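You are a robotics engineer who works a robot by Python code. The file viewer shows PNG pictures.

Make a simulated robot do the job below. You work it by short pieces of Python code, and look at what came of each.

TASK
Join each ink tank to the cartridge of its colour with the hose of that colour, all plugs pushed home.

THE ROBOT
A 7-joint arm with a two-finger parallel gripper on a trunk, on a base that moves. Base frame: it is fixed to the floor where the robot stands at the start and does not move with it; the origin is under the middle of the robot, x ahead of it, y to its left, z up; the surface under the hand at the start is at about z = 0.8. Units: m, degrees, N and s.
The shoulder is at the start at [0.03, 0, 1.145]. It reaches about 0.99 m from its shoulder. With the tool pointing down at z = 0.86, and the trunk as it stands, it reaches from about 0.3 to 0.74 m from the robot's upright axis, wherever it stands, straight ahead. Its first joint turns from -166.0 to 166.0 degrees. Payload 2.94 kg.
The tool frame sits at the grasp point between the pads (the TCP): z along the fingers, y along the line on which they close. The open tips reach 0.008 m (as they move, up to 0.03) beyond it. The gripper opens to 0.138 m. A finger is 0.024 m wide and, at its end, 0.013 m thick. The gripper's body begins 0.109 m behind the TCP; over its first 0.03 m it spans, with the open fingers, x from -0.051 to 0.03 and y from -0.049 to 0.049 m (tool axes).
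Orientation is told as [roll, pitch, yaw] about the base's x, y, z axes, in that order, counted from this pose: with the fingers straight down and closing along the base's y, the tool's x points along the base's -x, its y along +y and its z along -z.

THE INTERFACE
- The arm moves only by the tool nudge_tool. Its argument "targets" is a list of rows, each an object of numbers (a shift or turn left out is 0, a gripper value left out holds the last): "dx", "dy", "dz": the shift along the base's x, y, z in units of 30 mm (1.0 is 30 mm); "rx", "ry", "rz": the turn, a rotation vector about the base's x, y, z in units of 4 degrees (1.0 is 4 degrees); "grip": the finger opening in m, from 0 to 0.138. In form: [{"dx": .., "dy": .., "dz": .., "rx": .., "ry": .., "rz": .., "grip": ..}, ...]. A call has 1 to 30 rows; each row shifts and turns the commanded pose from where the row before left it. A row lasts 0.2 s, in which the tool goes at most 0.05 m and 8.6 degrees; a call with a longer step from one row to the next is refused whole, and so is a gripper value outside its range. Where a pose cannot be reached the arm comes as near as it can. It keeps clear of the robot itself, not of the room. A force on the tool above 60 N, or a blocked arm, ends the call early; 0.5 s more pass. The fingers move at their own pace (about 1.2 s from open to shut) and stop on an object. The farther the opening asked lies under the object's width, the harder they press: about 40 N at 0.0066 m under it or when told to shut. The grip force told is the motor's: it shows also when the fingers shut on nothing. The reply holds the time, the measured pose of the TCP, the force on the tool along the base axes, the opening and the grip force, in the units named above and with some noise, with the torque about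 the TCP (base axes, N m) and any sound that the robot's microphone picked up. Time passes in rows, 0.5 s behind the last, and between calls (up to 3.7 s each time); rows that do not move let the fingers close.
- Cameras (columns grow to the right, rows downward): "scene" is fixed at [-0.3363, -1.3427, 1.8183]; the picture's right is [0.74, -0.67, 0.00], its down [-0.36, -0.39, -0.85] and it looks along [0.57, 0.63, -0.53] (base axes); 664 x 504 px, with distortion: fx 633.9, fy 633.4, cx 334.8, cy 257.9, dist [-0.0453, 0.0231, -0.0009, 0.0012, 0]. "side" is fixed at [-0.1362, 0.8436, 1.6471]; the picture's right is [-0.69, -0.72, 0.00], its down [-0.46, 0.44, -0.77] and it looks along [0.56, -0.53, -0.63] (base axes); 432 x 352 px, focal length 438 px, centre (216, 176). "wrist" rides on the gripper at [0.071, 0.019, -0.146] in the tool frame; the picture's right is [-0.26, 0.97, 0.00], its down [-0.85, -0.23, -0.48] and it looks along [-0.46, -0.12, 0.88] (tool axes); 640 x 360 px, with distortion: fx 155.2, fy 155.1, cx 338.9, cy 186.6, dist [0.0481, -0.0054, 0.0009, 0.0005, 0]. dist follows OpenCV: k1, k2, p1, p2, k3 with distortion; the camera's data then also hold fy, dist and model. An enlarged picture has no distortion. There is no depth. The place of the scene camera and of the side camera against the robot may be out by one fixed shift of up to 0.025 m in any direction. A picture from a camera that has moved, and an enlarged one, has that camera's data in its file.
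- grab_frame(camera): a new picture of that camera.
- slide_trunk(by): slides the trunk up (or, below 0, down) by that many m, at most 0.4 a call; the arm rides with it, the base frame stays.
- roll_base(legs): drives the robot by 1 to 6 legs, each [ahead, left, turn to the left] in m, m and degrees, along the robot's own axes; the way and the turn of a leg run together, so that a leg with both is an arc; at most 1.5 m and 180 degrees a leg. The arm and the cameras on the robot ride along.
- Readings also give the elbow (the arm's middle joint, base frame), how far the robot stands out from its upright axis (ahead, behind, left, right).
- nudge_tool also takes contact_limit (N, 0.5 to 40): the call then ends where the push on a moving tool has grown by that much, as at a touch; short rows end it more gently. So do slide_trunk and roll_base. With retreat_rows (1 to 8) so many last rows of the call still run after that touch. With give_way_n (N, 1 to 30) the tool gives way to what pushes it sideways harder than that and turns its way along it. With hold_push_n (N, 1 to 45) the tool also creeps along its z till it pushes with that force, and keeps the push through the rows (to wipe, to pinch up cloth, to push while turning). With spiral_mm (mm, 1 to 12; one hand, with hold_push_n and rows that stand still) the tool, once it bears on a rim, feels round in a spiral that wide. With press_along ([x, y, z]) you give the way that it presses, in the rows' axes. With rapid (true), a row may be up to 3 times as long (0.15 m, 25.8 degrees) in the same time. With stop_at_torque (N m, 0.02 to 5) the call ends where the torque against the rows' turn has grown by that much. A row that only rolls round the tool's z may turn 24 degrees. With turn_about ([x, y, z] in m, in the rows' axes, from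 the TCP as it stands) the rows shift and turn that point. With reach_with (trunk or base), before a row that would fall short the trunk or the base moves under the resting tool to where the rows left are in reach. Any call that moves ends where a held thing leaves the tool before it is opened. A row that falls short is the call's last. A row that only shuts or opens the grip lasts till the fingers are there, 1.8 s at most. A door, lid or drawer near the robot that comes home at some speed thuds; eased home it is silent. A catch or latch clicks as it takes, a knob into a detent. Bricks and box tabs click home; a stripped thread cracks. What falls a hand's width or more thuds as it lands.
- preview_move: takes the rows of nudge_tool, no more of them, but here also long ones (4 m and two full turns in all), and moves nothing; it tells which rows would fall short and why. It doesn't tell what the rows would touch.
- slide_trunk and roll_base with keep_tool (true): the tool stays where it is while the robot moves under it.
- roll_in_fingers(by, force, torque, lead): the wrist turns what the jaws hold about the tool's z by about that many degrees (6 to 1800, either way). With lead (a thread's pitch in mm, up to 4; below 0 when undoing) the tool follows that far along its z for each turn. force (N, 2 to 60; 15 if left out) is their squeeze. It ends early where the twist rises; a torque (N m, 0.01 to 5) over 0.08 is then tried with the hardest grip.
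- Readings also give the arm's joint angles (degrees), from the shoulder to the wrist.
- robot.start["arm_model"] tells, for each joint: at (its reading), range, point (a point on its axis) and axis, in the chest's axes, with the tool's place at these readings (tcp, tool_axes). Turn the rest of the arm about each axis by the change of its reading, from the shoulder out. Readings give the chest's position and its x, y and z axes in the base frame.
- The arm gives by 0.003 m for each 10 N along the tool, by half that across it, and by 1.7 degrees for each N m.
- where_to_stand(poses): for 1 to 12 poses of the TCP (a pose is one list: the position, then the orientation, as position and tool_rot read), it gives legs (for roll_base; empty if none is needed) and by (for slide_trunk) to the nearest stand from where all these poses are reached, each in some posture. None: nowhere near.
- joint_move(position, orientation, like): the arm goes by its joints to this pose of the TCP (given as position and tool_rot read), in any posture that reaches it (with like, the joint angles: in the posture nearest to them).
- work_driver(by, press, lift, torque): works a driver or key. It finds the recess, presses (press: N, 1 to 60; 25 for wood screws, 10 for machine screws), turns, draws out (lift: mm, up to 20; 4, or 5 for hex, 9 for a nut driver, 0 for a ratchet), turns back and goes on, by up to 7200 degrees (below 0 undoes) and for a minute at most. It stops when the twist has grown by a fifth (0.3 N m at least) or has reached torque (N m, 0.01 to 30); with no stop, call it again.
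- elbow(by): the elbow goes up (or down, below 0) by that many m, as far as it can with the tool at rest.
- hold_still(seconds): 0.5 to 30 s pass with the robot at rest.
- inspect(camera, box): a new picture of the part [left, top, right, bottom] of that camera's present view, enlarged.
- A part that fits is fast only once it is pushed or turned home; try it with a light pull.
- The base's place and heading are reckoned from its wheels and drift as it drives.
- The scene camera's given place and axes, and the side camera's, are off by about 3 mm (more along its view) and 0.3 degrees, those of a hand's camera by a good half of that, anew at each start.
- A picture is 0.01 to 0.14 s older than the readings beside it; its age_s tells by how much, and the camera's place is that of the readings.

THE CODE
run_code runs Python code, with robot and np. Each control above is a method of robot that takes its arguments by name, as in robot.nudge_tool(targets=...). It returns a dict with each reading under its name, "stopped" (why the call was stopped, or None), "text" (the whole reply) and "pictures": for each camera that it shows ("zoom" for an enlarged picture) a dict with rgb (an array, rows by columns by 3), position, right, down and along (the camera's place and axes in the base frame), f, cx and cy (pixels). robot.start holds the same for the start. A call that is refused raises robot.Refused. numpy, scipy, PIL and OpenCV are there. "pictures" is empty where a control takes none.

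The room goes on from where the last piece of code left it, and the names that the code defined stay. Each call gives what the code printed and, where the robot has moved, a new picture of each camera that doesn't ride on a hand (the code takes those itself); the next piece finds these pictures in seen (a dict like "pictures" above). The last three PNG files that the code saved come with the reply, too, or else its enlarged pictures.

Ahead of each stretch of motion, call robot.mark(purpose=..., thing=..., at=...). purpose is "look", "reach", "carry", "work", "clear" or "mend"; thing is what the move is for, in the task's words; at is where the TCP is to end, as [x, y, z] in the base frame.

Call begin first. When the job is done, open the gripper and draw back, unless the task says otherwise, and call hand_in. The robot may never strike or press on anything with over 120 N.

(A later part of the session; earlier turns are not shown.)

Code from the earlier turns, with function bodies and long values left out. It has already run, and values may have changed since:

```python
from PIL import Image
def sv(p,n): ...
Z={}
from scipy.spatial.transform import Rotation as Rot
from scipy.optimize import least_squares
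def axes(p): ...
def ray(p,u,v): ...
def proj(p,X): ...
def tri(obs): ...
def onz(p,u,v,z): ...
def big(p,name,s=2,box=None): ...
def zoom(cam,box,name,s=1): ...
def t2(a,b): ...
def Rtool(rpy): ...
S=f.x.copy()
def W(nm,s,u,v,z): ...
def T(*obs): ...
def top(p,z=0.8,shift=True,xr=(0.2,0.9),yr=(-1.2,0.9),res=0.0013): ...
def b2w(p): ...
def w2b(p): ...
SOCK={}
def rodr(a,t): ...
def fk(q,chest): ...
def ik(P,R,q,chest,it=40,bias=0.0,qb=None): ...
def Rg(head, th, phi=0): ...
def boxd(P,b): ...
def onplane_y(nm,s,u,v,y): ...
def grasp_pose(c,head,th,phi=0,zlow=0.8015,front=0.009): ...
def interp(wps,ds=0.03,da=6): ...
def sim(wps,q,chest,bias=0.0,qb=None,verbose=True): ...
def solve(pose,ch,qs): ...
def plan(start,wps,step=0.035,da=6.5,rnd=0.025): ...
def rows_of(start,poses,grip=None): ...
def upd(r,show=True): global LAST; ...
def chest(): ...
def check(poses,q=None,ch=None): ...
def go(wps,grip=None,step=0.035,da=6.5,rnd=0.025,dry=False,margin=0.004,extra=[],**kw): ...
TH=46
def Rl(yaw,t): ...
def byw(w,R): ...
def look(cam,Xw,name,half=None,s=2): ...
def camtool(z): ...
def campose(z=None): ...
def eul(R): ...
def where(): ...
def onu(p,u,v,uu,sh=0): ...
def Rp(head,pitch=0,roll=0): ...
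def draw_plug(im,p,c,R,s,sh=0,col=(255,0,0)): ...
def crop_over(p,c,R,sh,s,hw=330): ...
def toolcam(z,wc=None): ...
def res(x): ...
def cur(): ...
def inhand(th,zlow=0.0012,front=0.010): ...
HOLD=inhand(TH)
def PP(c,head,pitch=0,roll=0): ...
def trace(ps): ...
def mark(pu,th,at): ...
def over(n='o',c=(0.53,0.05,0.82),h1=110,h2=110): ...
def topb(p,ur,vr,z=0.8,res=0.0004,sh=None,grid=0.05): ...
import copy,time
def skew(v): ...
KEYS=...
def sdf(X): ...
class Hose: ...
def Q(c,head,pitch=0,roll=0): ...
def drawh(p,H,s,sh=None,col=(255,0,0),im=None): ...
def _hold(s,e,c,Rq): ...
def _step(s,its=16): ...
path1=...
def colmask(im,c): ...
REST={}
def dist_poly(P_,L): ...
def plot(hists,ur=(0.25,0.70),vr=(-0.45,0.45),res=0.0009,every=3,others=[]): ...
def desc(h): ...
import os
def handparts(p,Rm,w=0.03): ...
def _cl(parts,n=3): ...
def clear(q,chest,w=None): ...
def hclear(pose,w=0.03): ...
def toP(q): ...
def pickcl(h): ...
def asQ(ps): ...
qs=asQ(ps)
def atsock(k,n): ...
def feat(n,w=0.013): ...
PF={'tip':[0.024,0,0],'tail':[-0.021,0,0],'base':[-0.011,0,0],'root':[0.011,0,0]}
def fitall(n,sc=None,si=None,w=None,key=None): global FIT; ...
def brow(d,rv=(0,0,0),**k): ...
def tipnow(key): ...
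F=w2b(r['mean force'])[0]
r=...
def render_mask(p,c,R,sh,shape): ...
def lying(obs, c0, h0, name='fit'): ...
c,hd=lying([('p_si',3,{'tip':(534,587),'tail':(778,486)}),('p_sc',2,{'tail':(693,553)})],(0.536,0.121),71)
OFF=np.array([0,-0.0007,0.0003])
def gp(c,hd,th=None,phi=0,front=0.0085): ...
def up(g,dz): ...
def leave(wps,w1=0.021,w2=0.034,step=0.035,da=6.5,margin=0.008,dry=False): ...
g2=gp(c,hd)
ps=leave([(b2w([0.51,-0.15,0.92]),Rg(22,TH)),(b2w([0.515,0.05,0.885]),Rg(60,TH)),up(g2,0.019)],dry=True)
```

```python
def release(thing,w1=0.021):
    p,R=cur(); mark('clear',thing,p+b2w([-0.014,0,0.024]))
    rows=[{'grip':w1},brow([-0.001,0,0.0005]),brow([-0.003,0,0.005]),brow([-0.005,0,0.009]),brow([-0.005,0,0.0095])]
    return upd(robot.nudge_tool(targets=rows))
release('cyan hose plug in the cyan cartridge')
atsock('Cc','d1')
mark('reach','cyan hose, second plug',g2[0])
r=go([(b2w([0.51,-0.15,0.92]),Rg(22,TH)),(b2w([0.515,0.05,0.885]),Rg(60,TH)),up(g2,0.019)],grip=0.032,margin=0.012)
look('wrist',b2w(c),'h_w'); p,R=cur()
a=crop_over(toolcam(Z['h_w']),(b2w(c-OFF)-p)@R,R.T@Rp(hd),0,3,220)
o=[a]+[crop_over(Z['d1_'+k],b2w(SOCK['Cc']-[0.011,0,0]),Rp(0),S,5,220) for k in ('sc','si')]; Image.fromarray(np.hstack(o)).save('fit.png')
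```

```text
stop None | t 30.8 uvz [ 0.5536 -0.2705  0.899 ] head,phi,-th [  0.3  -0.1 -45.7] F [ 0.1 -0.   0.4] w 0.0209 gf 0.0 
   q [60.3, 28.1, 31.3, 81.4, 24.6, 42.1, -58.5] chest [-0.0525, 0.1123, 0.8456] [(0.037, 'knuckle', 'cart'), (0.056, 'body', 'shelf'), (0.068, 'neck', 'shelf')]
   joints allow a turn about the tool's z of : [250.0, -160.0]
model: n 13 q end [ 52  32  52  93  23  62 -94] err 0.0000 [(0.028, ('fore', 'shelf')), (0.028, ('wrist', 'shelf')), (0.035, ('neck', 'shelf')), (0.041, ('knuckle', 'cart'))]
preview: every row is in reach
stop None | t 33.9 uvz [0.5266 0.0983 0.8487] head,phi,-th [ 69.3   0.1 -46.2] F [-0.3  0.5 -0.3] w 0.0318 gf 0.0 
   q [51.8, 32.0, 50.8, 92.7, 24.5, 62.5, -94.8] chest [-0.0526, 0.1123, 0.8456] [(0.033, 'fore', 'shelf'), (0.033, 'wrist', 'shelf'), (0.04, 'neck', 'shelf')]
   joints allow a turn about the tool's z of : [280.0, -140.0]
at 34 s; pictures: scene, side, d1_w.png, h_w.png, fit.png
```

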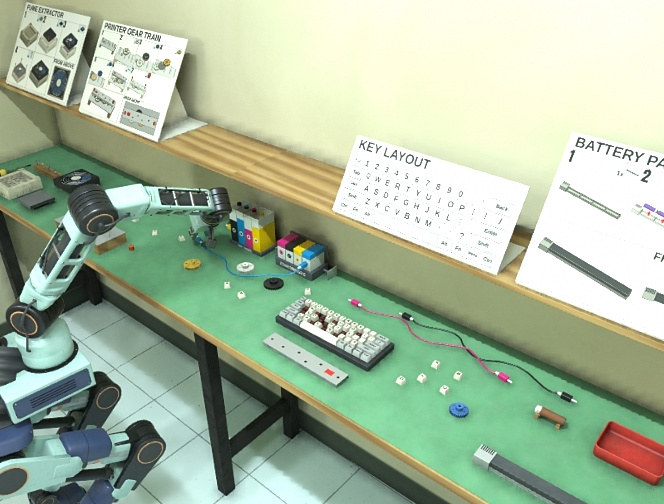

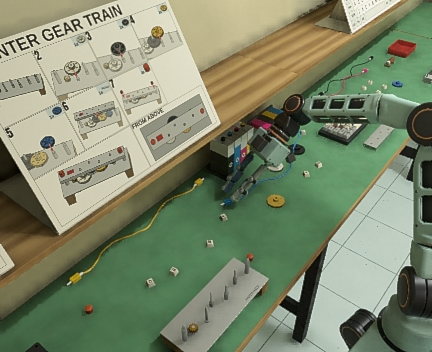

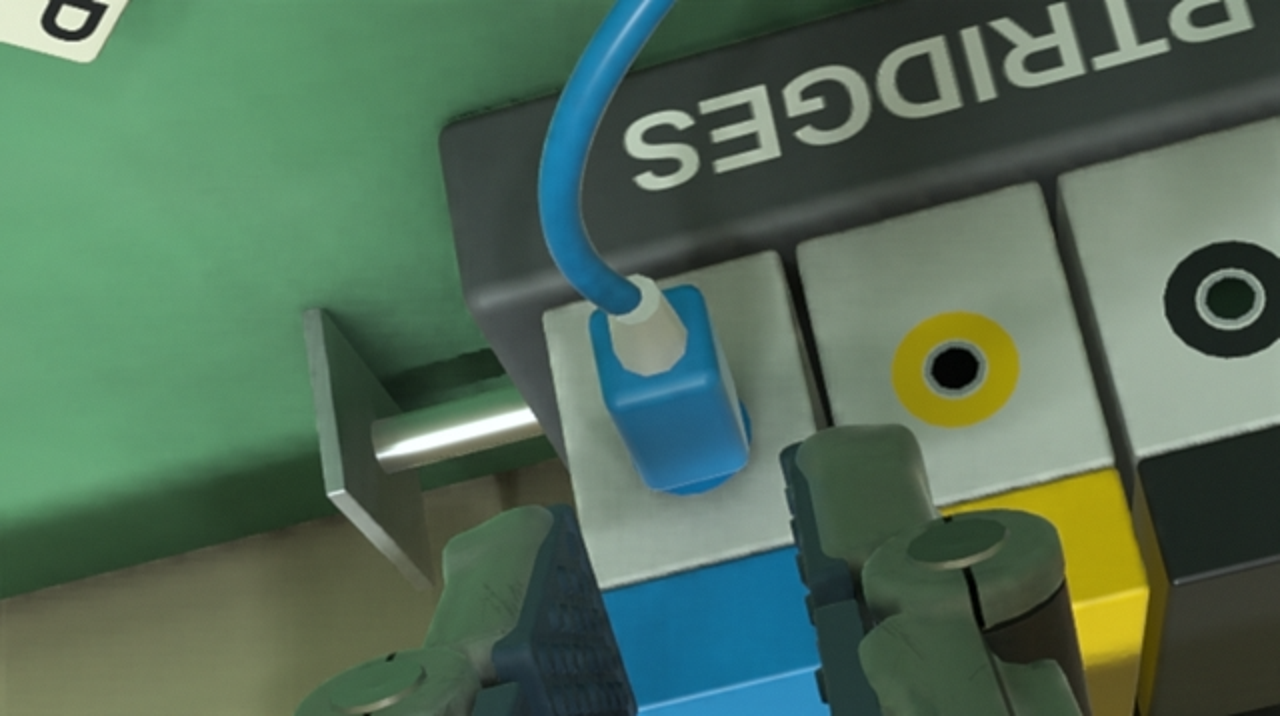

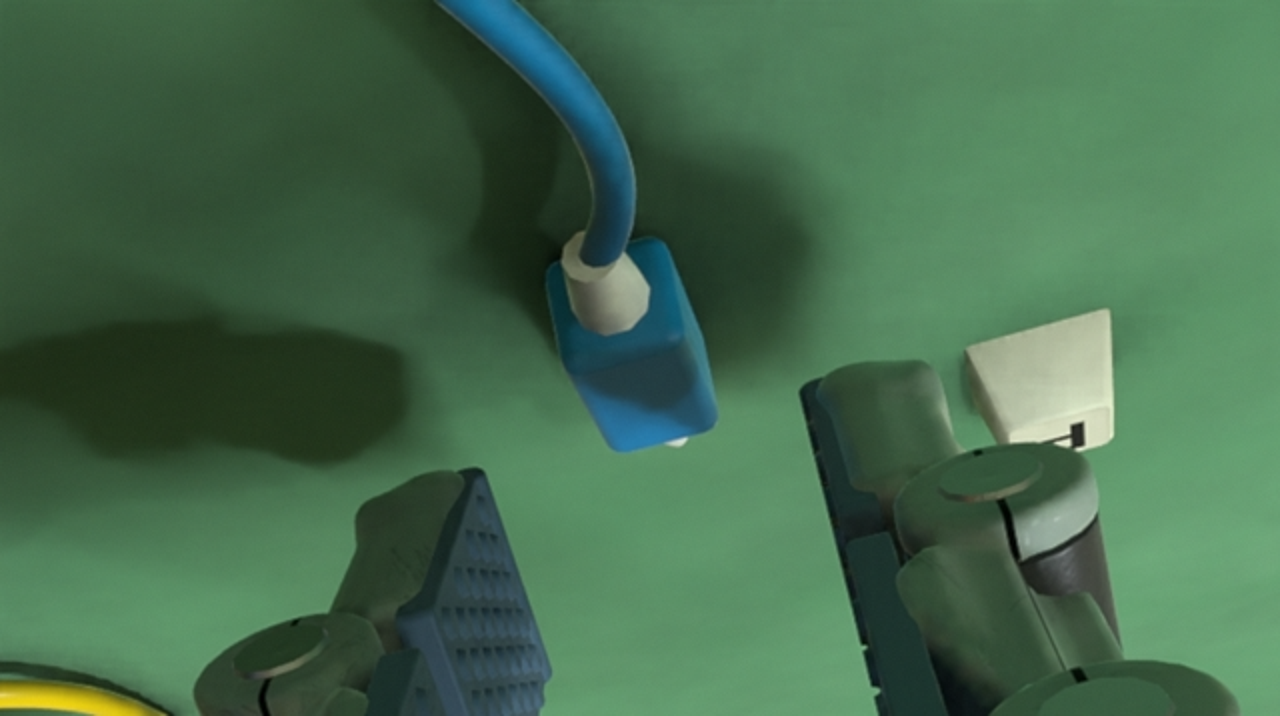

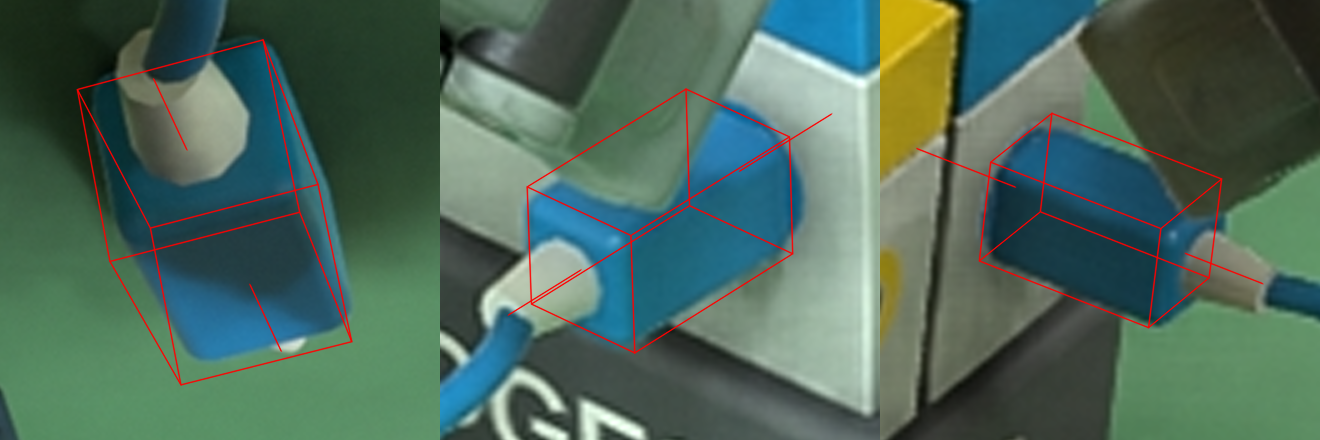

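```python
def grasp(g,w=0.028):
    r=go([g],grip=w,step=0.01,contact_limit=4)
    if r['stopped'] is None: r=upd(robot.nudge_tool(targets=[{'grip':0.0}]))
    return r
def held(n='g'):
    p,R=cur(); X=p+R@HOLD[0]; look('wrist',X,n+'_w'); look('scene',X,n+'_sc'); look('side',X,n+'_si',s=3)
    o=[crop_over(toolcam(Z[n+'_w']),*HOLD,0,3,220)]+[crop_over(Z[n+'_'+k],X+b2w(OFF),R@HOLD[1],S,5,220) for k in('sc','si')]; Image.fromarray(np.hstack(o)).save('fit.png')
    for k in ('w','sc','si'): os.remove(n+'_'+k+'.png')
HOLD=inhand(TH,0.001,0.0095)
grasp(up(g2,-0.0004)); held()
```

```text
model: n 4 q end [ 51  33  50  94  24  60 -96] err 0.0000 [(0.035, ('fore', 'shelf')), (0.035, ('wrist', 'shelf')), (0.042, ('neck', 'shelf')), (0.043, ('body', 'tanks'))]
preview: every row is in reach
stop None | t 35.1 uvz [0.5266 0.0993 0.8305] head,phi,-th [ 69.3   0.1 -46.2] F [0.6 0.1 1.5] w 0.0282 gf 0.0 
   q [52.3, 33.8, 51.6, 94.2, 23.4, 60.1, -95.4] chest [-0.0525, 0.1123, 0.8451] [(0.044, 'body', 'tanks'), (0.048, 'knuckle', 'tanks'), (0.05, 'fore', 'shelf')]
   joints allow a turn about the tool's z of : [280.0, -140.0]
stop None | t 35.8 uvz [0.5267 0.0994 0.8306] head,phi,-th [ 69.   -0.1 -46. ] F [0.2 1.2 0.3] w 0.0132 gf 39.2 
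   q [52.5, 33.4, 51.7, 94.6, 23.5, 59.6, -95.4] chest [-0.0525, 0.1123, 0.8451] [(0.045, 'body', 'tanks'), (0.05, 'fore', 'shelf'), (0.05, 'wrist', 'shelf')]
   mean force : [0.07, 0.61, 0.52]
   joints allow a turn about the tool's z of : [280.0, -140.0]
at 36 s; pictures: scene, side, fit.png
```

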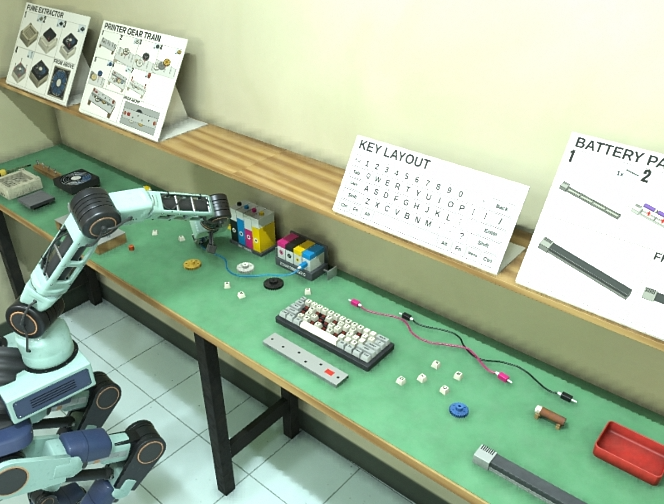

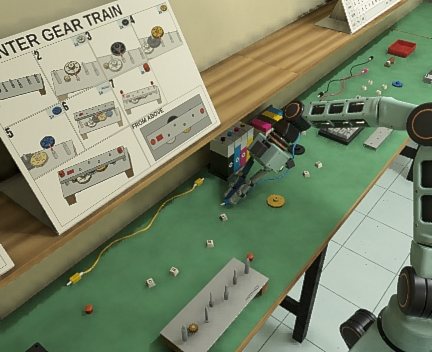

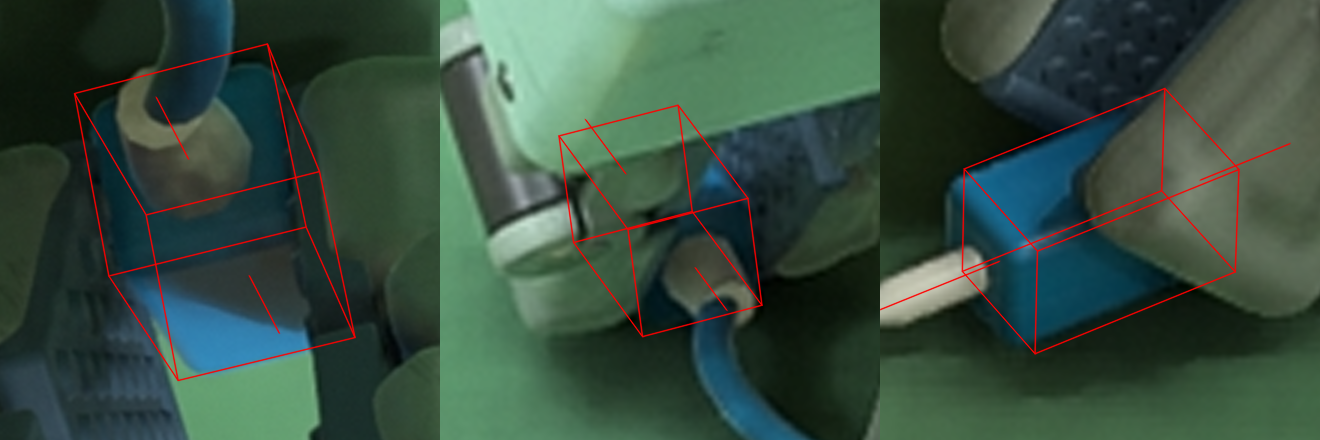

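```python
HOLD=inhand(TH,0.0012,0.008)
look('scene',b2w([0.50,-0.11,0.81]),'o_sc',half=66); look('side',b2w([0.50,-0.11,0.81]),'o_si',half=55,s=3)
pathC=path1+qs+[Q([0.5862,-0.272,0.849],0)]
ims=[None,None]; HS={}
for (Lg,mp),col in (((0.097,0.12),(255,0,0)),((0.105,0.06),(255,255,255)),((0.12,0.1),(255,0,255))):
    h=Hose(REST['c'],-90,90,Lg=Lg,mp=mp); h.step(30); hist,md=h.run('A',pathC); print(desc(h)); HS[Lg]=h
    ims=[drawh(Z['o_sc'],hist[-1],2,col=col,im=ims[0]),drawh(Z['o_si'],hist[-1],3,col=col,im=ims[1])]
Image.fromarray(ims[0]).save('a.png');Image.fromarray(ims[1]).save('b.png')
look('scene',b2w([0.46,-0.16,0.80]),'key0_sc'); look('side',b2w([0.46,-0.16,0.80]),'key0_si')
Image.fromarray(np.hstack([topb(Z[n],(0.38,0.56),(-0.27,-0.06),0.8,0.00033,grid=0.02) for n in ('key0_sc','key0_si')])).save('c.png')
for n in ('a','b','c'): os.utime(n+'.png')
```

```text
(array([0.541, 0.128, 0.806]), array([70., -4., -3.]))
(array([0.535, 0.121, 0.806]), array([69., -5., -5.]))
(array([0.527, 0.116, 0.806]), array([69., -4., -6.]))
at 36 s; pictures: a.png, b.png, c.png
```

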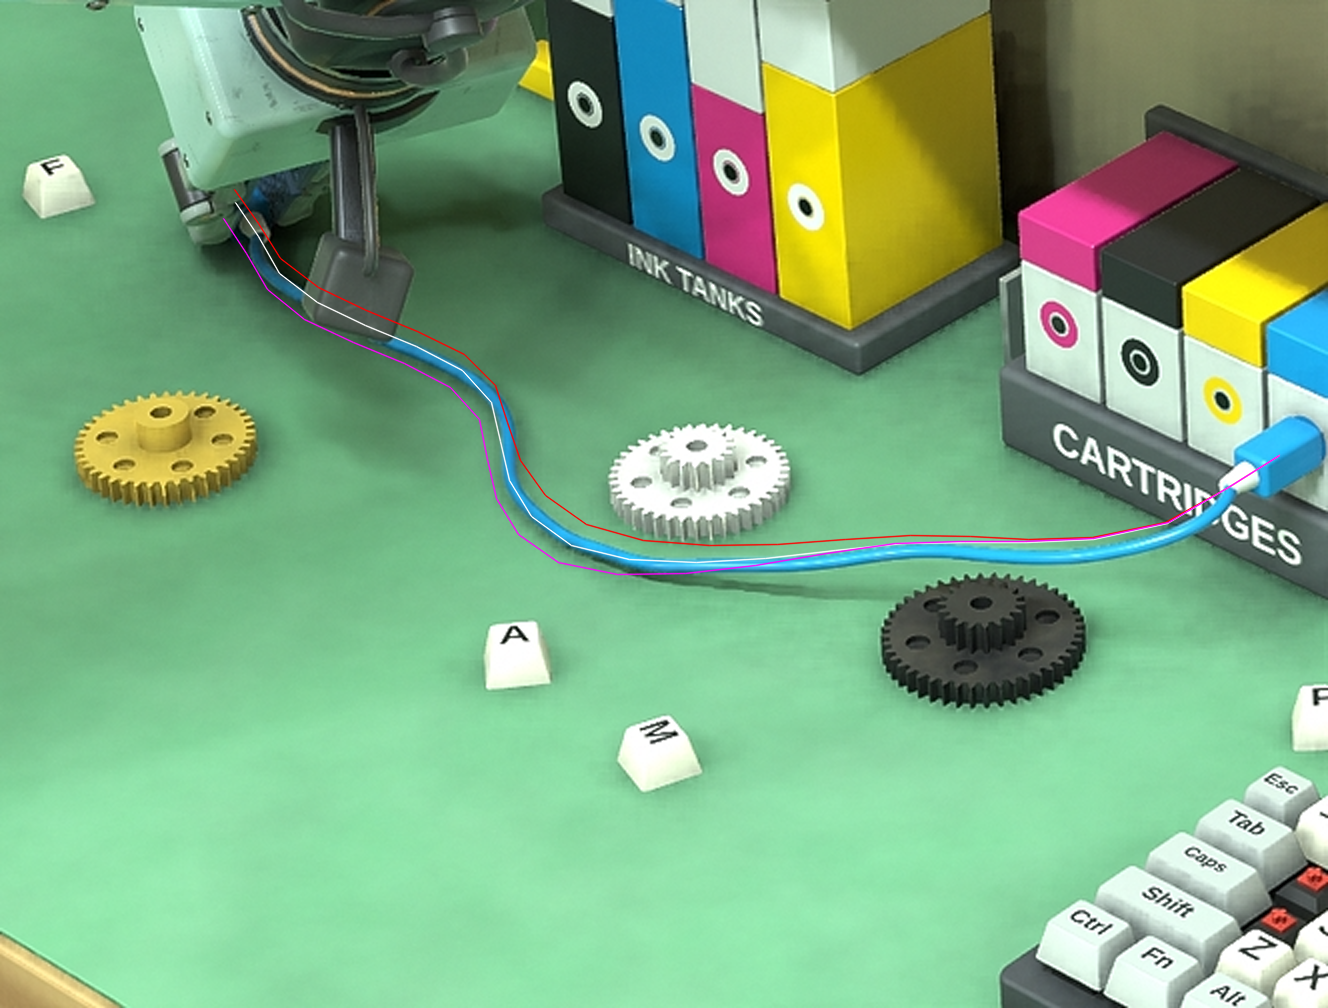

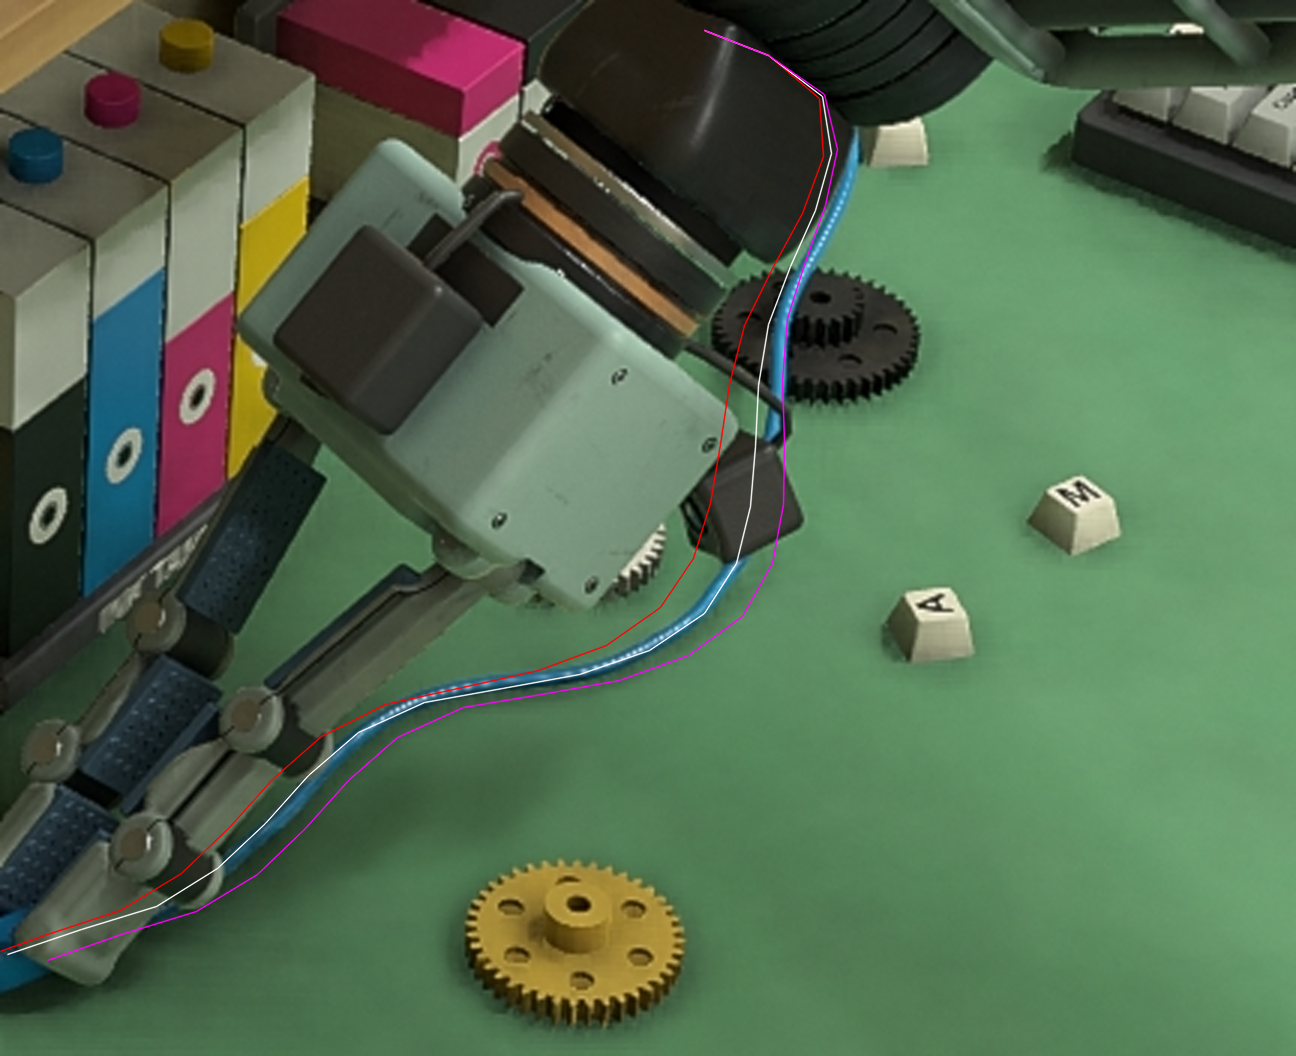

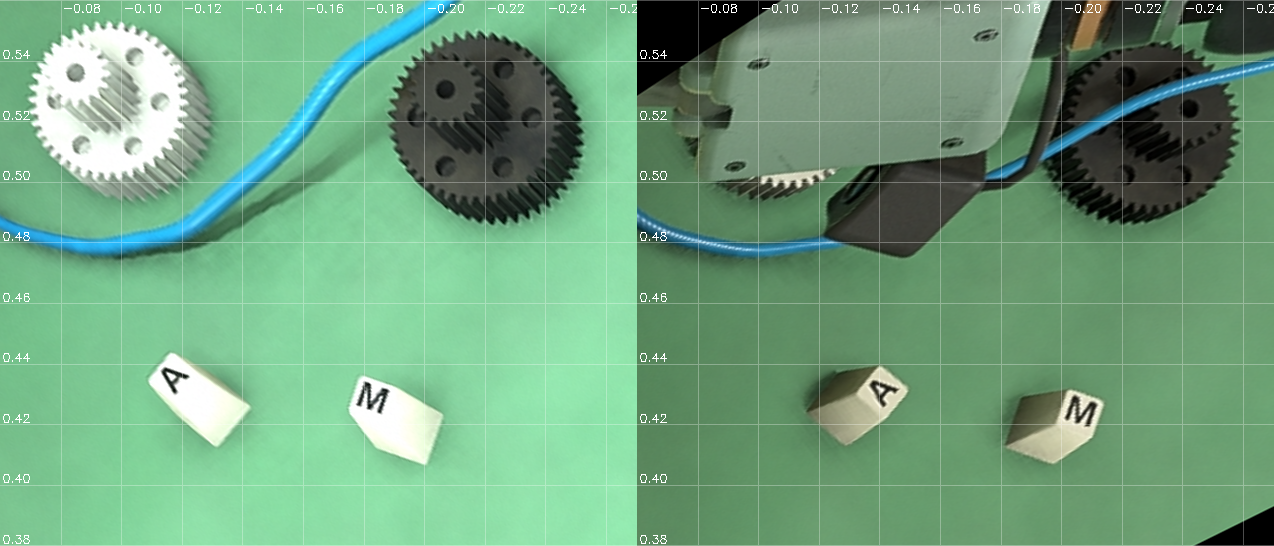

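```python
import inspect as _ins
def _step(s,its=16):
    kc=40.;kf=30.;eps=1e-4; Xp=s.pts(); n=s.N+2; free=s.bi>0; kk=np.tile(s.k,(n-1,1)); kk[[0,-1]]*=2
    if getattr(s,'nextA',None) is not None: s.x0=s.nextA[0]; s.R=s.R.copy(); s.R[0]=s.nextA[1]; s.nextA=None
    for m,_ in s.fix.values(): free=free&~m
    oth=getattr(s,'others',[]); solid=getattr(s,'solid',[])
    def sd(X):
        D,G=sdf(X); D=list(D);G=list(G)
        for L in oth:
            a=L[:-1][None];d=(L[1:]-L[:-1])[None]; t=np.clip(((X[:,None,:2]-a[...,:2])*d[...,:2]).sum(2)/(d[...,:2]**2).sum(2),0,1); v=X[:,None]-a-t[...,None]*d; v[...,2]=np.maximum(v[...,2],0.0005)
            nn=np.linalg.norm(v*[0.4,0.4,1],axis=2); j=nn.argmin(1); i=np.arange(len(X)); D.append(nn[i,j]-0.0025); G.append(v[i,j]*[0.16,0.16,1]/nn[i,j][:,None])
        for k in solid:
            e=X[:,:2]-KEYS[k]; rr=np.linalg.norm(e,axis=1)+1e-9; d=np.c_[rr-0.008,X[:,2]-0.8115]; dp=np.maximum(d,0); nn=np.linalg.norm(dp,axis=1)
            g2=np.where(nn[:,None]>0,dp/np.maximum(nn,1e-9)[:,None],np.eye(2)[d.argmax(1)]); D.append(nn+np.minimum(d.max(1),0)); G.append(np.c_[e/rr[:,None]*g2[:,:1],g2[:,1]])
        return np.array(D),np.array(G)
    def ev(R,Nf):
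        X,d,r,o=s.geo(s.x0,R); F=R[:-1]@s.rest; e=Rot.from_matrix(F.transpose(0,2,1)@R[1:]).as_rotvec()
        D,G=sd(X); pen=np.maximum(s.rad-D,0)*free; sl=np.sqrt(((X-Xp)[:,:2]**2).sum(1)+eps**2)
        En=0.5*(kk*e*e).sum()+(s.w*X[:,2]).sum()+0.5*kc*(pen**2).sum()+(s.mu*Nf*sl).sum()+sum(0.5*kf*((X[m]-t)**2).sum() for m,t in s.fix.values())
        return En,X,d,r,F,e,pen,G,sl,D
    if s.Nf is None: s.Nf=s.w*free
    for it in range(its):
        En,X,d,r,F,e,pen,G,sl,D=ev(s.R,s.Nf)
        g=np.zeros_like(X); g[:,2]=s.w; g-=kc*np.einsum('on,oni->ni',pen,G); act=np.clip(1-(D-s.rad)/0.001,0,1)**2*free
        Hp=kc*np.einsum('on,oni,onj->nij',act,G,G)+0.01*np.eye(3)
        c=s.mu*s.Nf/sl; g[:,:2]+=c[:,None]*(X-Xp)[:,:2]; c=s.mu*s.Nf/np.maximum(sl,0.004*0.5**it); Hp[:,0,0]+=c; Hp[:,1,1]+=c
        for m,t in s.fix.values(): g[m]+=kf*(X[m]-t); Hp[m]+=kf*np.eye(3)
        A=(np.arange(n)[None,:]<s.bi[:,None])[:,:,None]*d[None]; A[np.arange(len(X)),s.bi]=r
        J=(-skew(A)).transpose(0,2,1,3).reshape(len(X),3,3*n)
        Jf=J.reshape(-1,3*n); gr=Jf.T@g.ravel(); H=Jf.T@(Hp@J).reshape(-1,3*n); geo=np.maximum(-np.einsum('pni,pi->n',A,g),0)
        for i in range(n-1):
            K=F[i]@np.diag(kk[i])@F[i].T; t=F[i]@((np.eye(3)+0.5*skew(e[i]))@(kk[i]*e[i])); a=slice(3*i,3+3*i); b=slice(3+3*i,6+3*i); tx=s.R[i+1][:,0]
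            gr[b]+=t;gr[a]-=t;H[a,a]+=K;H[b,b]+=K+geo[i+1]*(np.eye(3)-np.outer(tx,tx));H[a,b]-=K;H[b,a]-=K
        dx=np.r_[0,0,0,-np.linalg.solve(H[3:,3:]+1e-4*np.eye(3*n-3),gr[3:])]; dx*=min(1,0.15/(np.abs(dx).max()+1e-12))
        for al in (1,0.5,0.2,0.07,0.02):
            R=Rot.from_rotvec(al*dx.reshape(-1,3)).as_matrix()@s.R; o=ev(R,s.Nf)
            if o[0]<En: s.R=R; pen,G=o[6],o[7]; break
        if it>=its//2: s.Nf=0.8*s.Nf+0.2*np.minimum(kc*(pen*np.maximum(G[...,2],0)).sum(0),0.2)
Hose.step=_step
HC=Hose(REST['c'],-90,90,Lg=0.101,mp=0.07); HC.step(30); HC.run('A',pathC); print(desc(HC))
def dense(H,n=6): 
    t=np.linspace(0,len(H)-1,len(H)*n); return np.array([np.interp(t,np.arange(len(H)),H[:,k]) for k in range(3)]).T
def track(hist,k):
    # signed distance (positive: keycap lies outside the loop / on the robot's side) and height of the hose by keycap k
    o=[]
    for H in hist:
        D=dense(H); e=np.array(KEYS[k])-D[:,:2]; i=np.clip(np.linalg.norm(e,axis=1).argmin(),1,len(D)-2); t=D[i+1,:2]-D[i-1,:2]
        sg=np.sign(t[0]*e[i,1]-t[1]*e[i,0])*np.sign(H[-1,1]-H[0,1]); o.append((int(round(sg*np.linalg.norm(e[i])*1000)),int(round((D[i,2]-0.8)*1000))))
    return o
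def pathcl(st,path): return min(hclear(toP(q[:2]),0.013)[0] for q in interp([st]+path,0.01,5))
st=Q([0.535,0.12,0.8067],69)
fin=[Q([0.566,-0.008,0.8494],0),Q([0.586,-0.008,0.8494],0)]
cands=[[Q([0.52,0.10,0.87],45),Q([0.52,0.03,0.98],10,8),Q([0.55,-0.008,0.95],0,8)]+fin,
[Q([0.52,0.10,0.87],45),Q([0.54,0.03,0.92],10,0,-45),Q([0.564,-0.008,0.86],0,0,-55)]+fin,
[Q([0.52,0.11,0.85],30),Q([0.56,0.06,0.85],-20),Q([0.566,0.0,0.85],-20)]+fin,
[Q([0.50,0.10,0.88],45),Q([0.44,0.03,1.0],10,0),Q([0.48,-0.008,0.94],0,0)]+fin]
ims=[]
for p_ in cands:
    h=copy.deepcopy(HC); hist,m=h.run('B',p_); print(m,pathcl(st,p_)); print(' A',track(hist[::-2][::-1],'A')); print(' M',track(hist[::-2][::-1],'M')); ims.append(plot([hist],ur=(0.33,0.65),vr=(-0.33,0.2),res=0.0008))
Image.fromarray(np.vstack([np.hstack(ims[:2]),np.hstack(ims[2:])])).save('a.png')
```

```text
(array([0.533, 0.116, 0.806]), array([69., -4., -5.]))
{'F': 0.038, 'A': -0.012, 'M': 0.004} (0.024, 'knuckle', 'tanks')
 A [(47, 4), (46, 3), (45, 2), (43, 2), (40, 2), (36, 1), (34, 2), (32, 2), (28, 7), (26, 11), (24, 16), (22, 21), (21, 27), (20, 18), (20, 9), (18, 3), (13, 2), (7, 2), (2, 2), (-3, 1), (-6, 1), (-8, 1), (-10, 1), (-9, 1), (-3, 1)]
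 M [(78, 11), (76, 9), (76, 8), (75, 7), (73, 7), (70, 7), (67, 6), (66, 6), (63, 10), (61, 13), (59, 16), (58, 20), (58, 24), (55, 17), (54, 10), (51, 4), (46, 3), (41, 4), (35, 4), (30, 4), (25, 5), (22, 5), (19, 5), (17, 5), (22, 5)]
{'F': 0.038, 'A': -0.012, 'M': 0.004} (0.024, 'knuckle', 'tanks')
 A [(48, 4), (47, 3), (46, 3), (44, 2), (43, 2), (35, 1), (29, 1), (24, 1), (21, 1), (18, 1), (16, 1), (15, 1), (11, 0), (4, 0), (-1, 1), (-6, 1), (-9, 1), (-11, 1), (-12, 1), (-12, 2), (-12, 2), (-11, 1), (-11, 1), (-11, 1), (-9, 1), (-3, 1)]
 M [(79, 11), (77, 9), (76, 8), (75, 8), (75, 7), (68, 7), (63, 7), (58, 6), (55, 6), (52, 6), (50, 6), (49, 6), (45, 5), (38, 6), (32, 6), (27, 7), (23, 8), (20, 8), (18, 7), (18, 6), (17, 6), (17, 6), (17, 6), (16, 5), (16, 5), (22, 5)]
{'F': 0.037, 'A': -0.012, 'M': 0.005} (0.024, 'knuckle', 'tanks')
 A [(49, 4), (49, 4), (49, 3), (49, 3), (49, 3), (46, 3), (41, 2), (37, 2), (34, 2), (32, 2), (31, 2), (30, 2), (20, 2), (11, 1), (2, 1), (-4, 1), (-7, 1), (-10, 1), (-9, 1), (-3, 1)]
 M [(80, 12), (79, 11), (79, 10), (80, 9), (81, 9), (79, 10), (74, 9), (71, 9), (69, 8), (67, 8), (65, 8), (65, 8), (56, 7), (47, 6), (38, 6), (30, 6), (25, 6), (20, 6), (17, 5), (22, 5)]
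{'F': 0.037, 'A': -0.01, 'M': -0.003} (0.024, 'knuckle', 'tanks')
 A [(48, 4), (46, 3), (44, 2), (42, 2), (40, 2), (36, 2), (28, 6), (22, 10), (16, 15), (11, 21), (6, 26), (2, 33), (-3, 39), (-7, 47), (-10, 54), (-13, 43), (-15, 32), (-16, 22), (-16, 13), (-20, 8), (-23, 11), (-23, 9), (-22, 8), (-21, 6), (-19, 5), (-17, 4), (-14, 4), (-11, 2), (-8, 1), (-3, 1)]
 M [(78, 11), (76, 9), (75, 8), (74, 7), (73, 8), (71, 7), (65, 10), (60, 12), (56, 16), (52, 20), (49, 24), (46, 29), (43, 34), (40, 39), (38, 45), (34, 35), (31, 25), (29, 16), (26, 7), (21, 4), (18, 4), (16, 4), (15, 4), (13, 4), (12, 4), (11, 5), (10, 5), (11, 5), (15, 5), (21, 5)]
at 36 s; pictures: a.png
```

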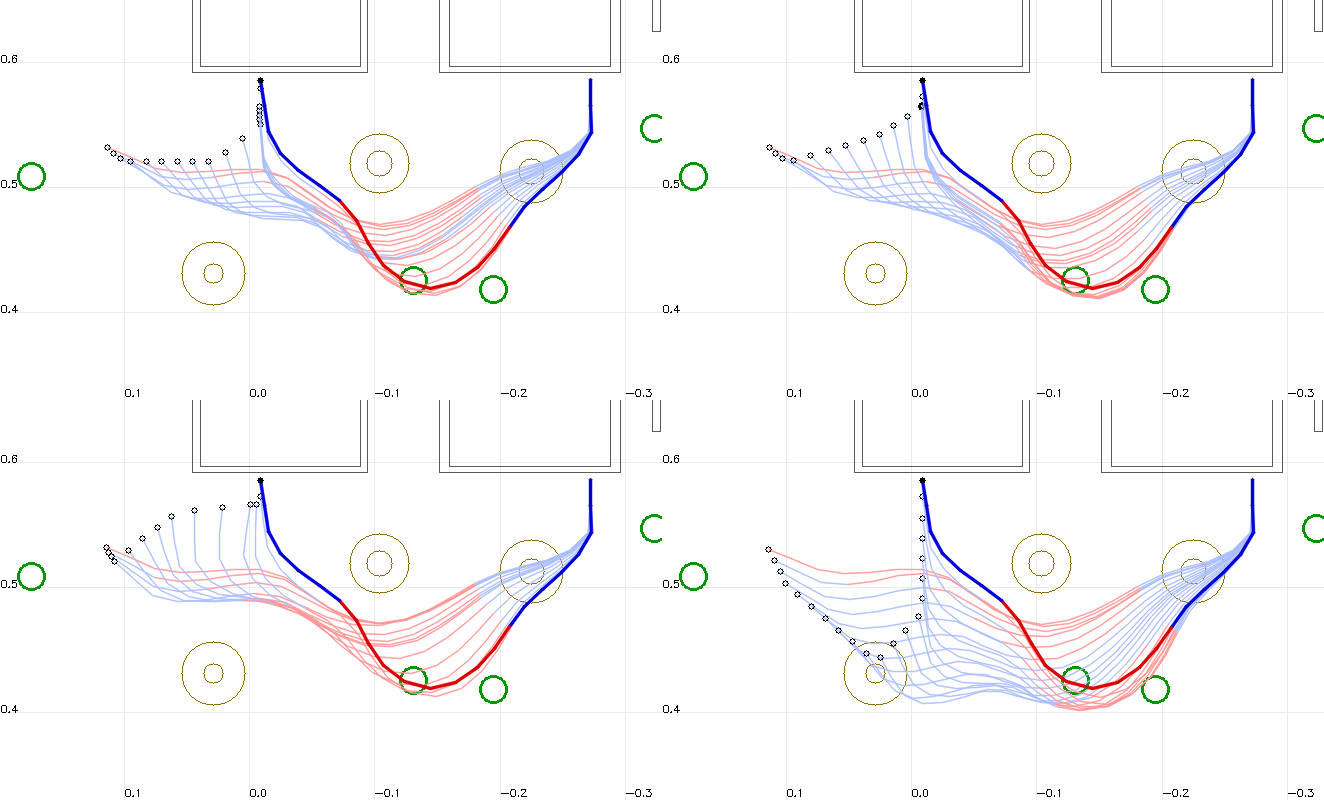

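```python
fin=[Q([0.568,-0.008,0.8494],0),Q([0.586,-0.008,0.8494],0)]
cands=[[Q([0.52,0.11,0.87],55),Q([u,0.04,0.985],22,0),Q([u+0.01,0.005,0.96],8,0),Q([u+0.05,-0.008,0.90],0,0)]+fin for u in (0.465,0.48,0.495,0.51)]
ims=[]
for p_ in cands:
    h=copy.deepcopy(HC); h.solid=['A']; hist,m=h.run('B',p_); print(m,pathcl(st,p_)); print(' A',track(hist[::-2][::-1],'A')); print(' M',track(hist[::-4][::-1],'M')); ims.append(plot([hist],ur=(0.33,0.65),vr=(-0.33,0.2),res=0.0008))
Image.fromarray(np.vstack([np.hstack(ims[:2]),np.hstack(ims[2:])])).save('a.png')
ps=go([toP(q) for q in cands[1][:-1]],dry=True,step=0.025,rnd=0.01); trace(ps)
```

```text
{'F': 0.037, 'A': -0.007, 'M': -0.004} (0.024, 'knuckle', 'tanks')
 A [(49, 4), (49, 4), (49, 3), (50, 2), (51, 2), (46, 2), (39, 4), (33, 8), (27, 12), (21, 16), (16, 21), (11, 27), (6, 33), (2, 39), (-4, 37), (-9, 27), (-12, 19), (-13, 10), (-16, 8), (-19, 5), (-21, 8), (-21, 7), (-21, 5), (-19, 5), (-16, 4), (-13, 3), (-10, 2), (-9, 1), (-5, 1)]
 M [(80, 12), (80, 10), (82, 10), (73, 9), (63, 13), (55, 20), (48, 28), (41, 31), (30, 13), (24, 3), (18, 4), (12, 4), (10, 5), (11, 5), (25, 7)]
{'F': 0.037, 'A': -0.007, 'M': 0.001} (0.024, 'knuckle', 'tanks')
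 A [(49, 4), (49, 3), (49, 3), (50, 2), (49, 2), (43, 3), (37, 6), (31, 10), (25, 14), (20, 19), (16, 24), (11, 31), (7, 37), (3, 35), (-3, 25), (-6, 17), (-9, 11), (-10, 7), (-13, 6), (-15, 4), (-16, 5), (-16, 4), (-15, 3), (-13, 2), (-11, 2), (-9, 1), (-5, 1)]
 M [(80, 11), (80, 10), (80, 9), (70, 10), (62, 15), (55, 22), (49, 31), (39, 20), (30, 6), (25, 3), (19, 4), (16, 5), (14, 5), (25, 7)]
{'F': 0.037, 'A': -0.007, 'M': 0.005} (0.024, 'knuckle', 'tanks')
 A [(49, 4), (49, 4), (49, 3), (50, 2), (51, 2), (47, 2), (41, 4), (36, 7), (31, 11), (26, 16), (22, 21), (18, 26), (14, 32), (11, 40), (6, 29), (2, 19), (-4, 14), (-8, 12), (-8, 7), (-9, 5), (-10, 4), (-10, 2), (-11, 2), (-11, 1), (-11, 1), (-9, 1), (-5, 1)]
 M [(80, 12), (80, 10), (82, 10), (74, 9), (66, 14), (59, 20), (54, 28), (46, 24), (35, 9), (28, 4), (25, 4), (21, 4), (19, 5), (25, 7)]
{'F': 0.037, 'A': -0.007, 'M': 0.006} (0.022, 'body', 'shelf')
 A [(49, 4), (49, 3), (49, 3), (50, 2), (50, 2), (44, 3), (39, 6), (34, 10), (30, 14), (26, 19), (23, 24), (20, 31), (18, 38), (13, 28), (9, 19), (2, 14), (-1, 12), (-3, 11), (-6, 11), (-6, 10), (-6, 3), (-8, 2), (-9, 1), (-10, 1), (-9, 1), (-5, 1)]
 M [(79, 10), (81, 10), (76, 9), (68, 12), (62, 18), (58, 27), (51, 23), (39, 11), (32, 8), (25, 6), (24, 5), (20, 5), (25, 7)]
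model: n 18 q end [121 -11 104 116  60  29 -67] err 0.0000 [(0.038, ('body', 'shelf')), (0.041, ('fore', 'shelf')), (0.041, ('wrist', 'shelf')), (0.042, ('knuckle', 'tanks'))]
preview: every row is in reach
[0.532 0.118 0.815] wr [ 0.446 -0.082  1.029] [ 54  31  52  96  25  59 -94] [(0.045, 'fore', 'shelf'), (0.045, 'wrist', 'shelf')]
[0.528 0.116 0.834] wr [ 0.429 -0.079  1.047] [ 57  27  53  98  28  58 -93] [(0.041, 'fore', 'shelf'), (0.041, 'wrist', 'shelf')]
[0.523 0.112 0.857] wr [ 0.407 -0.073  1.07 ] [ 60  22  55 100  32  58 -91] [(0.046, 'fore', 'shelf'), (0.046, 'wrist', 'shelf')]
[0.517 0.105 0.878] wr [ 0.385 -0.068  1.092] [ 64  16  56 103  36  58 -89] [(0.049, 'body', 'shelf'), (0.059, 'neck', 'shelf')]
[0.511 0.093 0.898] wr [ 0.362 -0.066  1.112] [ 69  10  56 104  41  59 -88] [(0.039, 'body', 'shelf'), (0.064, 'neck', 'shelf')]
[0.504 0.081 0.918] wr [ 0.34  -0.062  1.132] [ 73   3  56 106  46  61 -86] [(0.045, 'body', 'shelf'), (0.07, 'neck', 'shelf')]
[0.497 0.069 0.938] wr [ 0.319 -0.057  1.152] [ 76  -4  54 107  51  63 -84] [(0.038, 'body', 'shelf'), (0.081, 'neck', 'shelf')]
[0.49  0.057 0.958] wr [ 0.3   -0.051  1.172] [ 78 -10  51 107  54  66 -81] [(0.046, 'body', 'shelf'), (0.076, 'knuckle', 'shelf')]
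[0.483 0.044 0.977] wr [ 0.284 -0.044  1.19 ] [ 79 -14  48 107  56  67 -77] [(0.055, 'body', 'shelf'), (0.071, 'knuckle', 'shelf')]
[0.483 0.029 0.977] wr [ 0.276 -0.037  1.191] [ 80 -17  47 108  57  65 -74] [(0.063, 'body', 'shelf'), (0.073, 'knuckle', 'shelf')]
[0.488 0.014 0.966] wr [ 0.274 -0.03   1.18 ] [ 81 -19  48 111  57  61 -71] [(0.066, 'body', 'shelf'), (0.082, 'knuckle', 'shelf')]
[0.496 0.003 0.951] wr [ 0.28  -0.023  1.164] [ 83 -19  51 113  58  55 -68] [(0.062, 'body', 'shelf'), (0.091, 'knuckle', 'shelf')]
[ 0.509 -0.001  0.931] wr [ 0.292 -0.017  1.145] [ 84 -18  56 114  58  49 -66] [(0.058, 'body', 'shelf'), (0.097, 'neck', 'shelf')]
[ 0.522 -0.005  0.911] wr [ 0.305 -0.011  1.125] [ 86 -16  61 115  57  43 -64] [(0.062, 'body', 'shelf'), (0.087, 'knuckle', 'tanks')]
[ 0.536 -0.008  0.892] wr [ 0.318 -0.008  1.105] [ 89 -12  68 116  55  36 -62] [(0.071, 'body', 'shelf'), (0.073, 'knuckle', 'tanks')]
[ 0.551 -0.008  0.873] wr [ 0.333 -0.008  1.086] [ 97  -6  82 116  49  29 -58] [(0.059, 'knuckle', 'tanks'), (0.071, 'body', 'shelf')]
[ 0.562 -0.008  0.857] wr [ 0.344 -0.008  1.071] [116  -9 100 116  56  29 -64] [(0.047, 'knuckle', 'tanks'), (0.077, 'body', 'shelf')]
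[ 0.568 -0.008  0.849] wr [ 0.35  -0.008  1.063] [121 -11 104 116  60  29 -67] [(0.042, 'knuckle', 'tanks'), (0.082, 'body', 'shelf')]
at 36 s; pictures: scene, side, a.png
```

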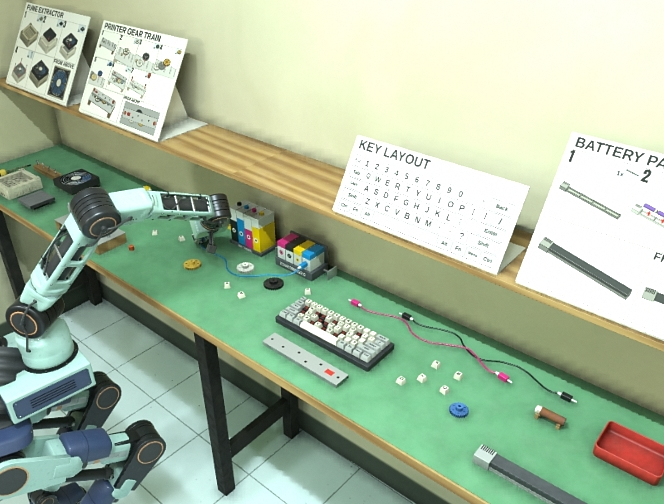

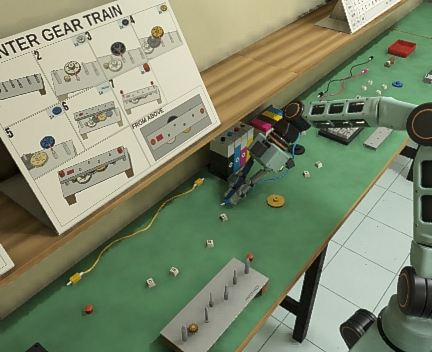

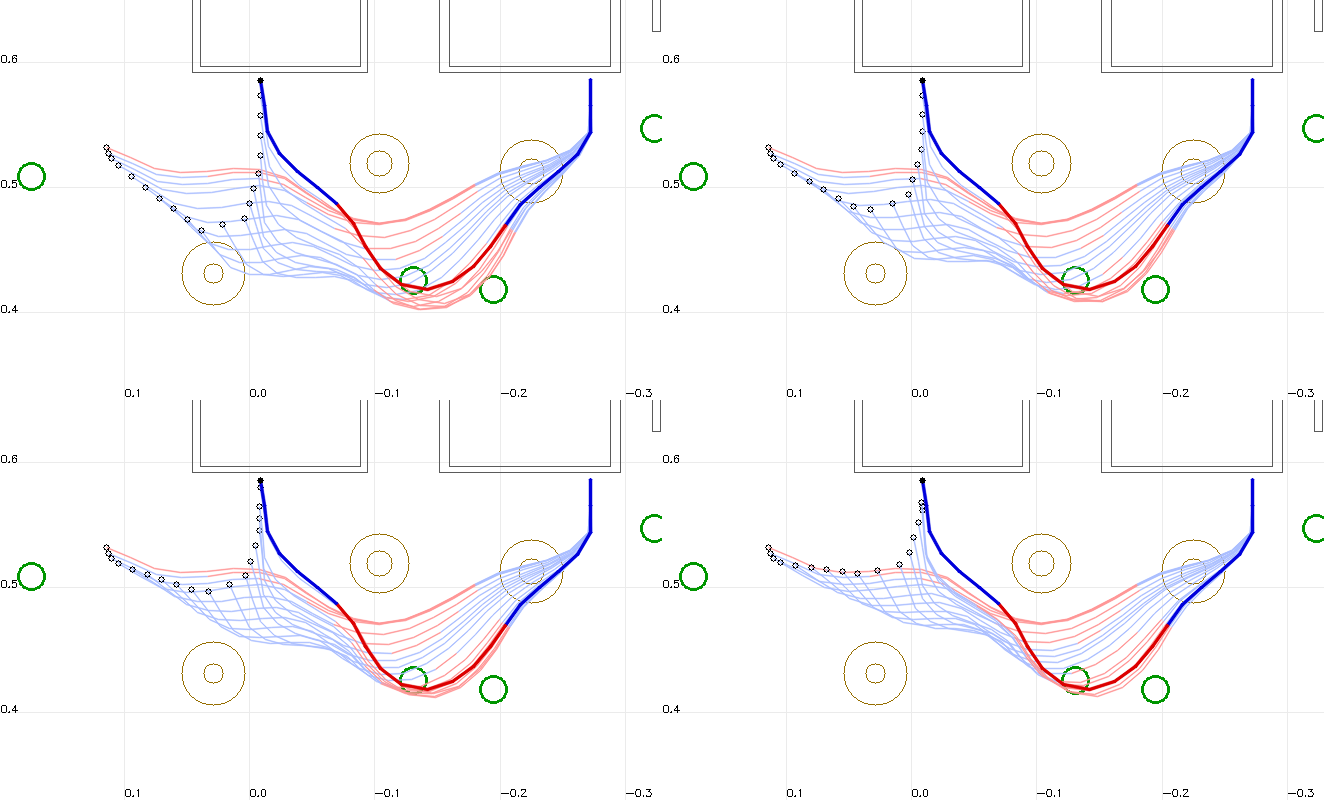

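```python
p_=[Q([0.522,0.11,0.865],57),Q([0.492,0.035,0.98],32,0),Q([0.50,0.005,0.965],24,0)]
rest=[Q([0.545,-0.008,0.90],8,0)]+fin
ps=go([toP(q) for q in p_],dry=True,step=0.025,rnd=0.01)
h=copy.deepcopy(HC); hist,m=h.run('B',asQ(ps)); print(track(hist[::-2][::-1],'A')); h2=copy.deepcopy(h); hist2,m=h2.run('B',rest); print(track(hist2,'A'),track(hist2,'M'))
ok=all(z>17 for d,z in track(hist,'A') if d<20)
if ok:
    mark('carry','cyan hose plug to the cyan ink tank',toP(fin[0])[0])
    go([toP(q) for q in p_],step=0.025,rnd=0.01,margin=0.012); HC=h
    look('scene',b2w([0.47,-0.12,0.83]),'o_sc'); look('side',b2w([0.47,-0.12,0.83]),'o_si',half=45,s=3)
    Image.fromarray(drawh(Z['o_sc'],hist[-1],2)).save('o_sc.png');Image.fromarray(drawh(Z['o_si'],hist[-1],3)).save('o_si.png')
```

```text
model: n 11 q end [ 79  -5  51 103  49  62 -76] err 0.0000 [(0.028, ('body', 'shelf')), (0.039, ('fore', 'shelf')), (0.039, ('wrist', 'shelf')), (0.046, ('neck', 'shelf'))]
preview: every row is in reach
[(49, 4), (51, 4), (51, 3), (51, 3), (51, 2), (48, 2), (45, 2), (41, 2), (37, 2), (32, 4), (28, 7), (24, 11), (20, 14), (16, 19), (12, 24), (7, 26), (2, 25), (-2, 19), (-5, 14)]
[(-3, 6), (-4, 5), (-5, 4), (-6, 4), (-8, 3), (-9, 4), (-10, 3), (-11, 3), (-11, 3), (-11, 3), (-12, 2), (-12, 3), (-11, 2), (-11, 2), (-11, 1), (-11, 1), (-11, 1), (-9, 1), (-6, 1), (-3, 1)] [(32, 3), (31, 3), (30, 3), (28, 3), (27, 3), (25, 3), (24, 3), (22, 3), (21, 3), (20, 4), (20, 4), (19, 4), (18, 4), (18, 4), (18, 5), (17, 5), (17, 5), (17, 5), (19, 5), (22, 5)]
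at 36 s; pictures: scene, side
```

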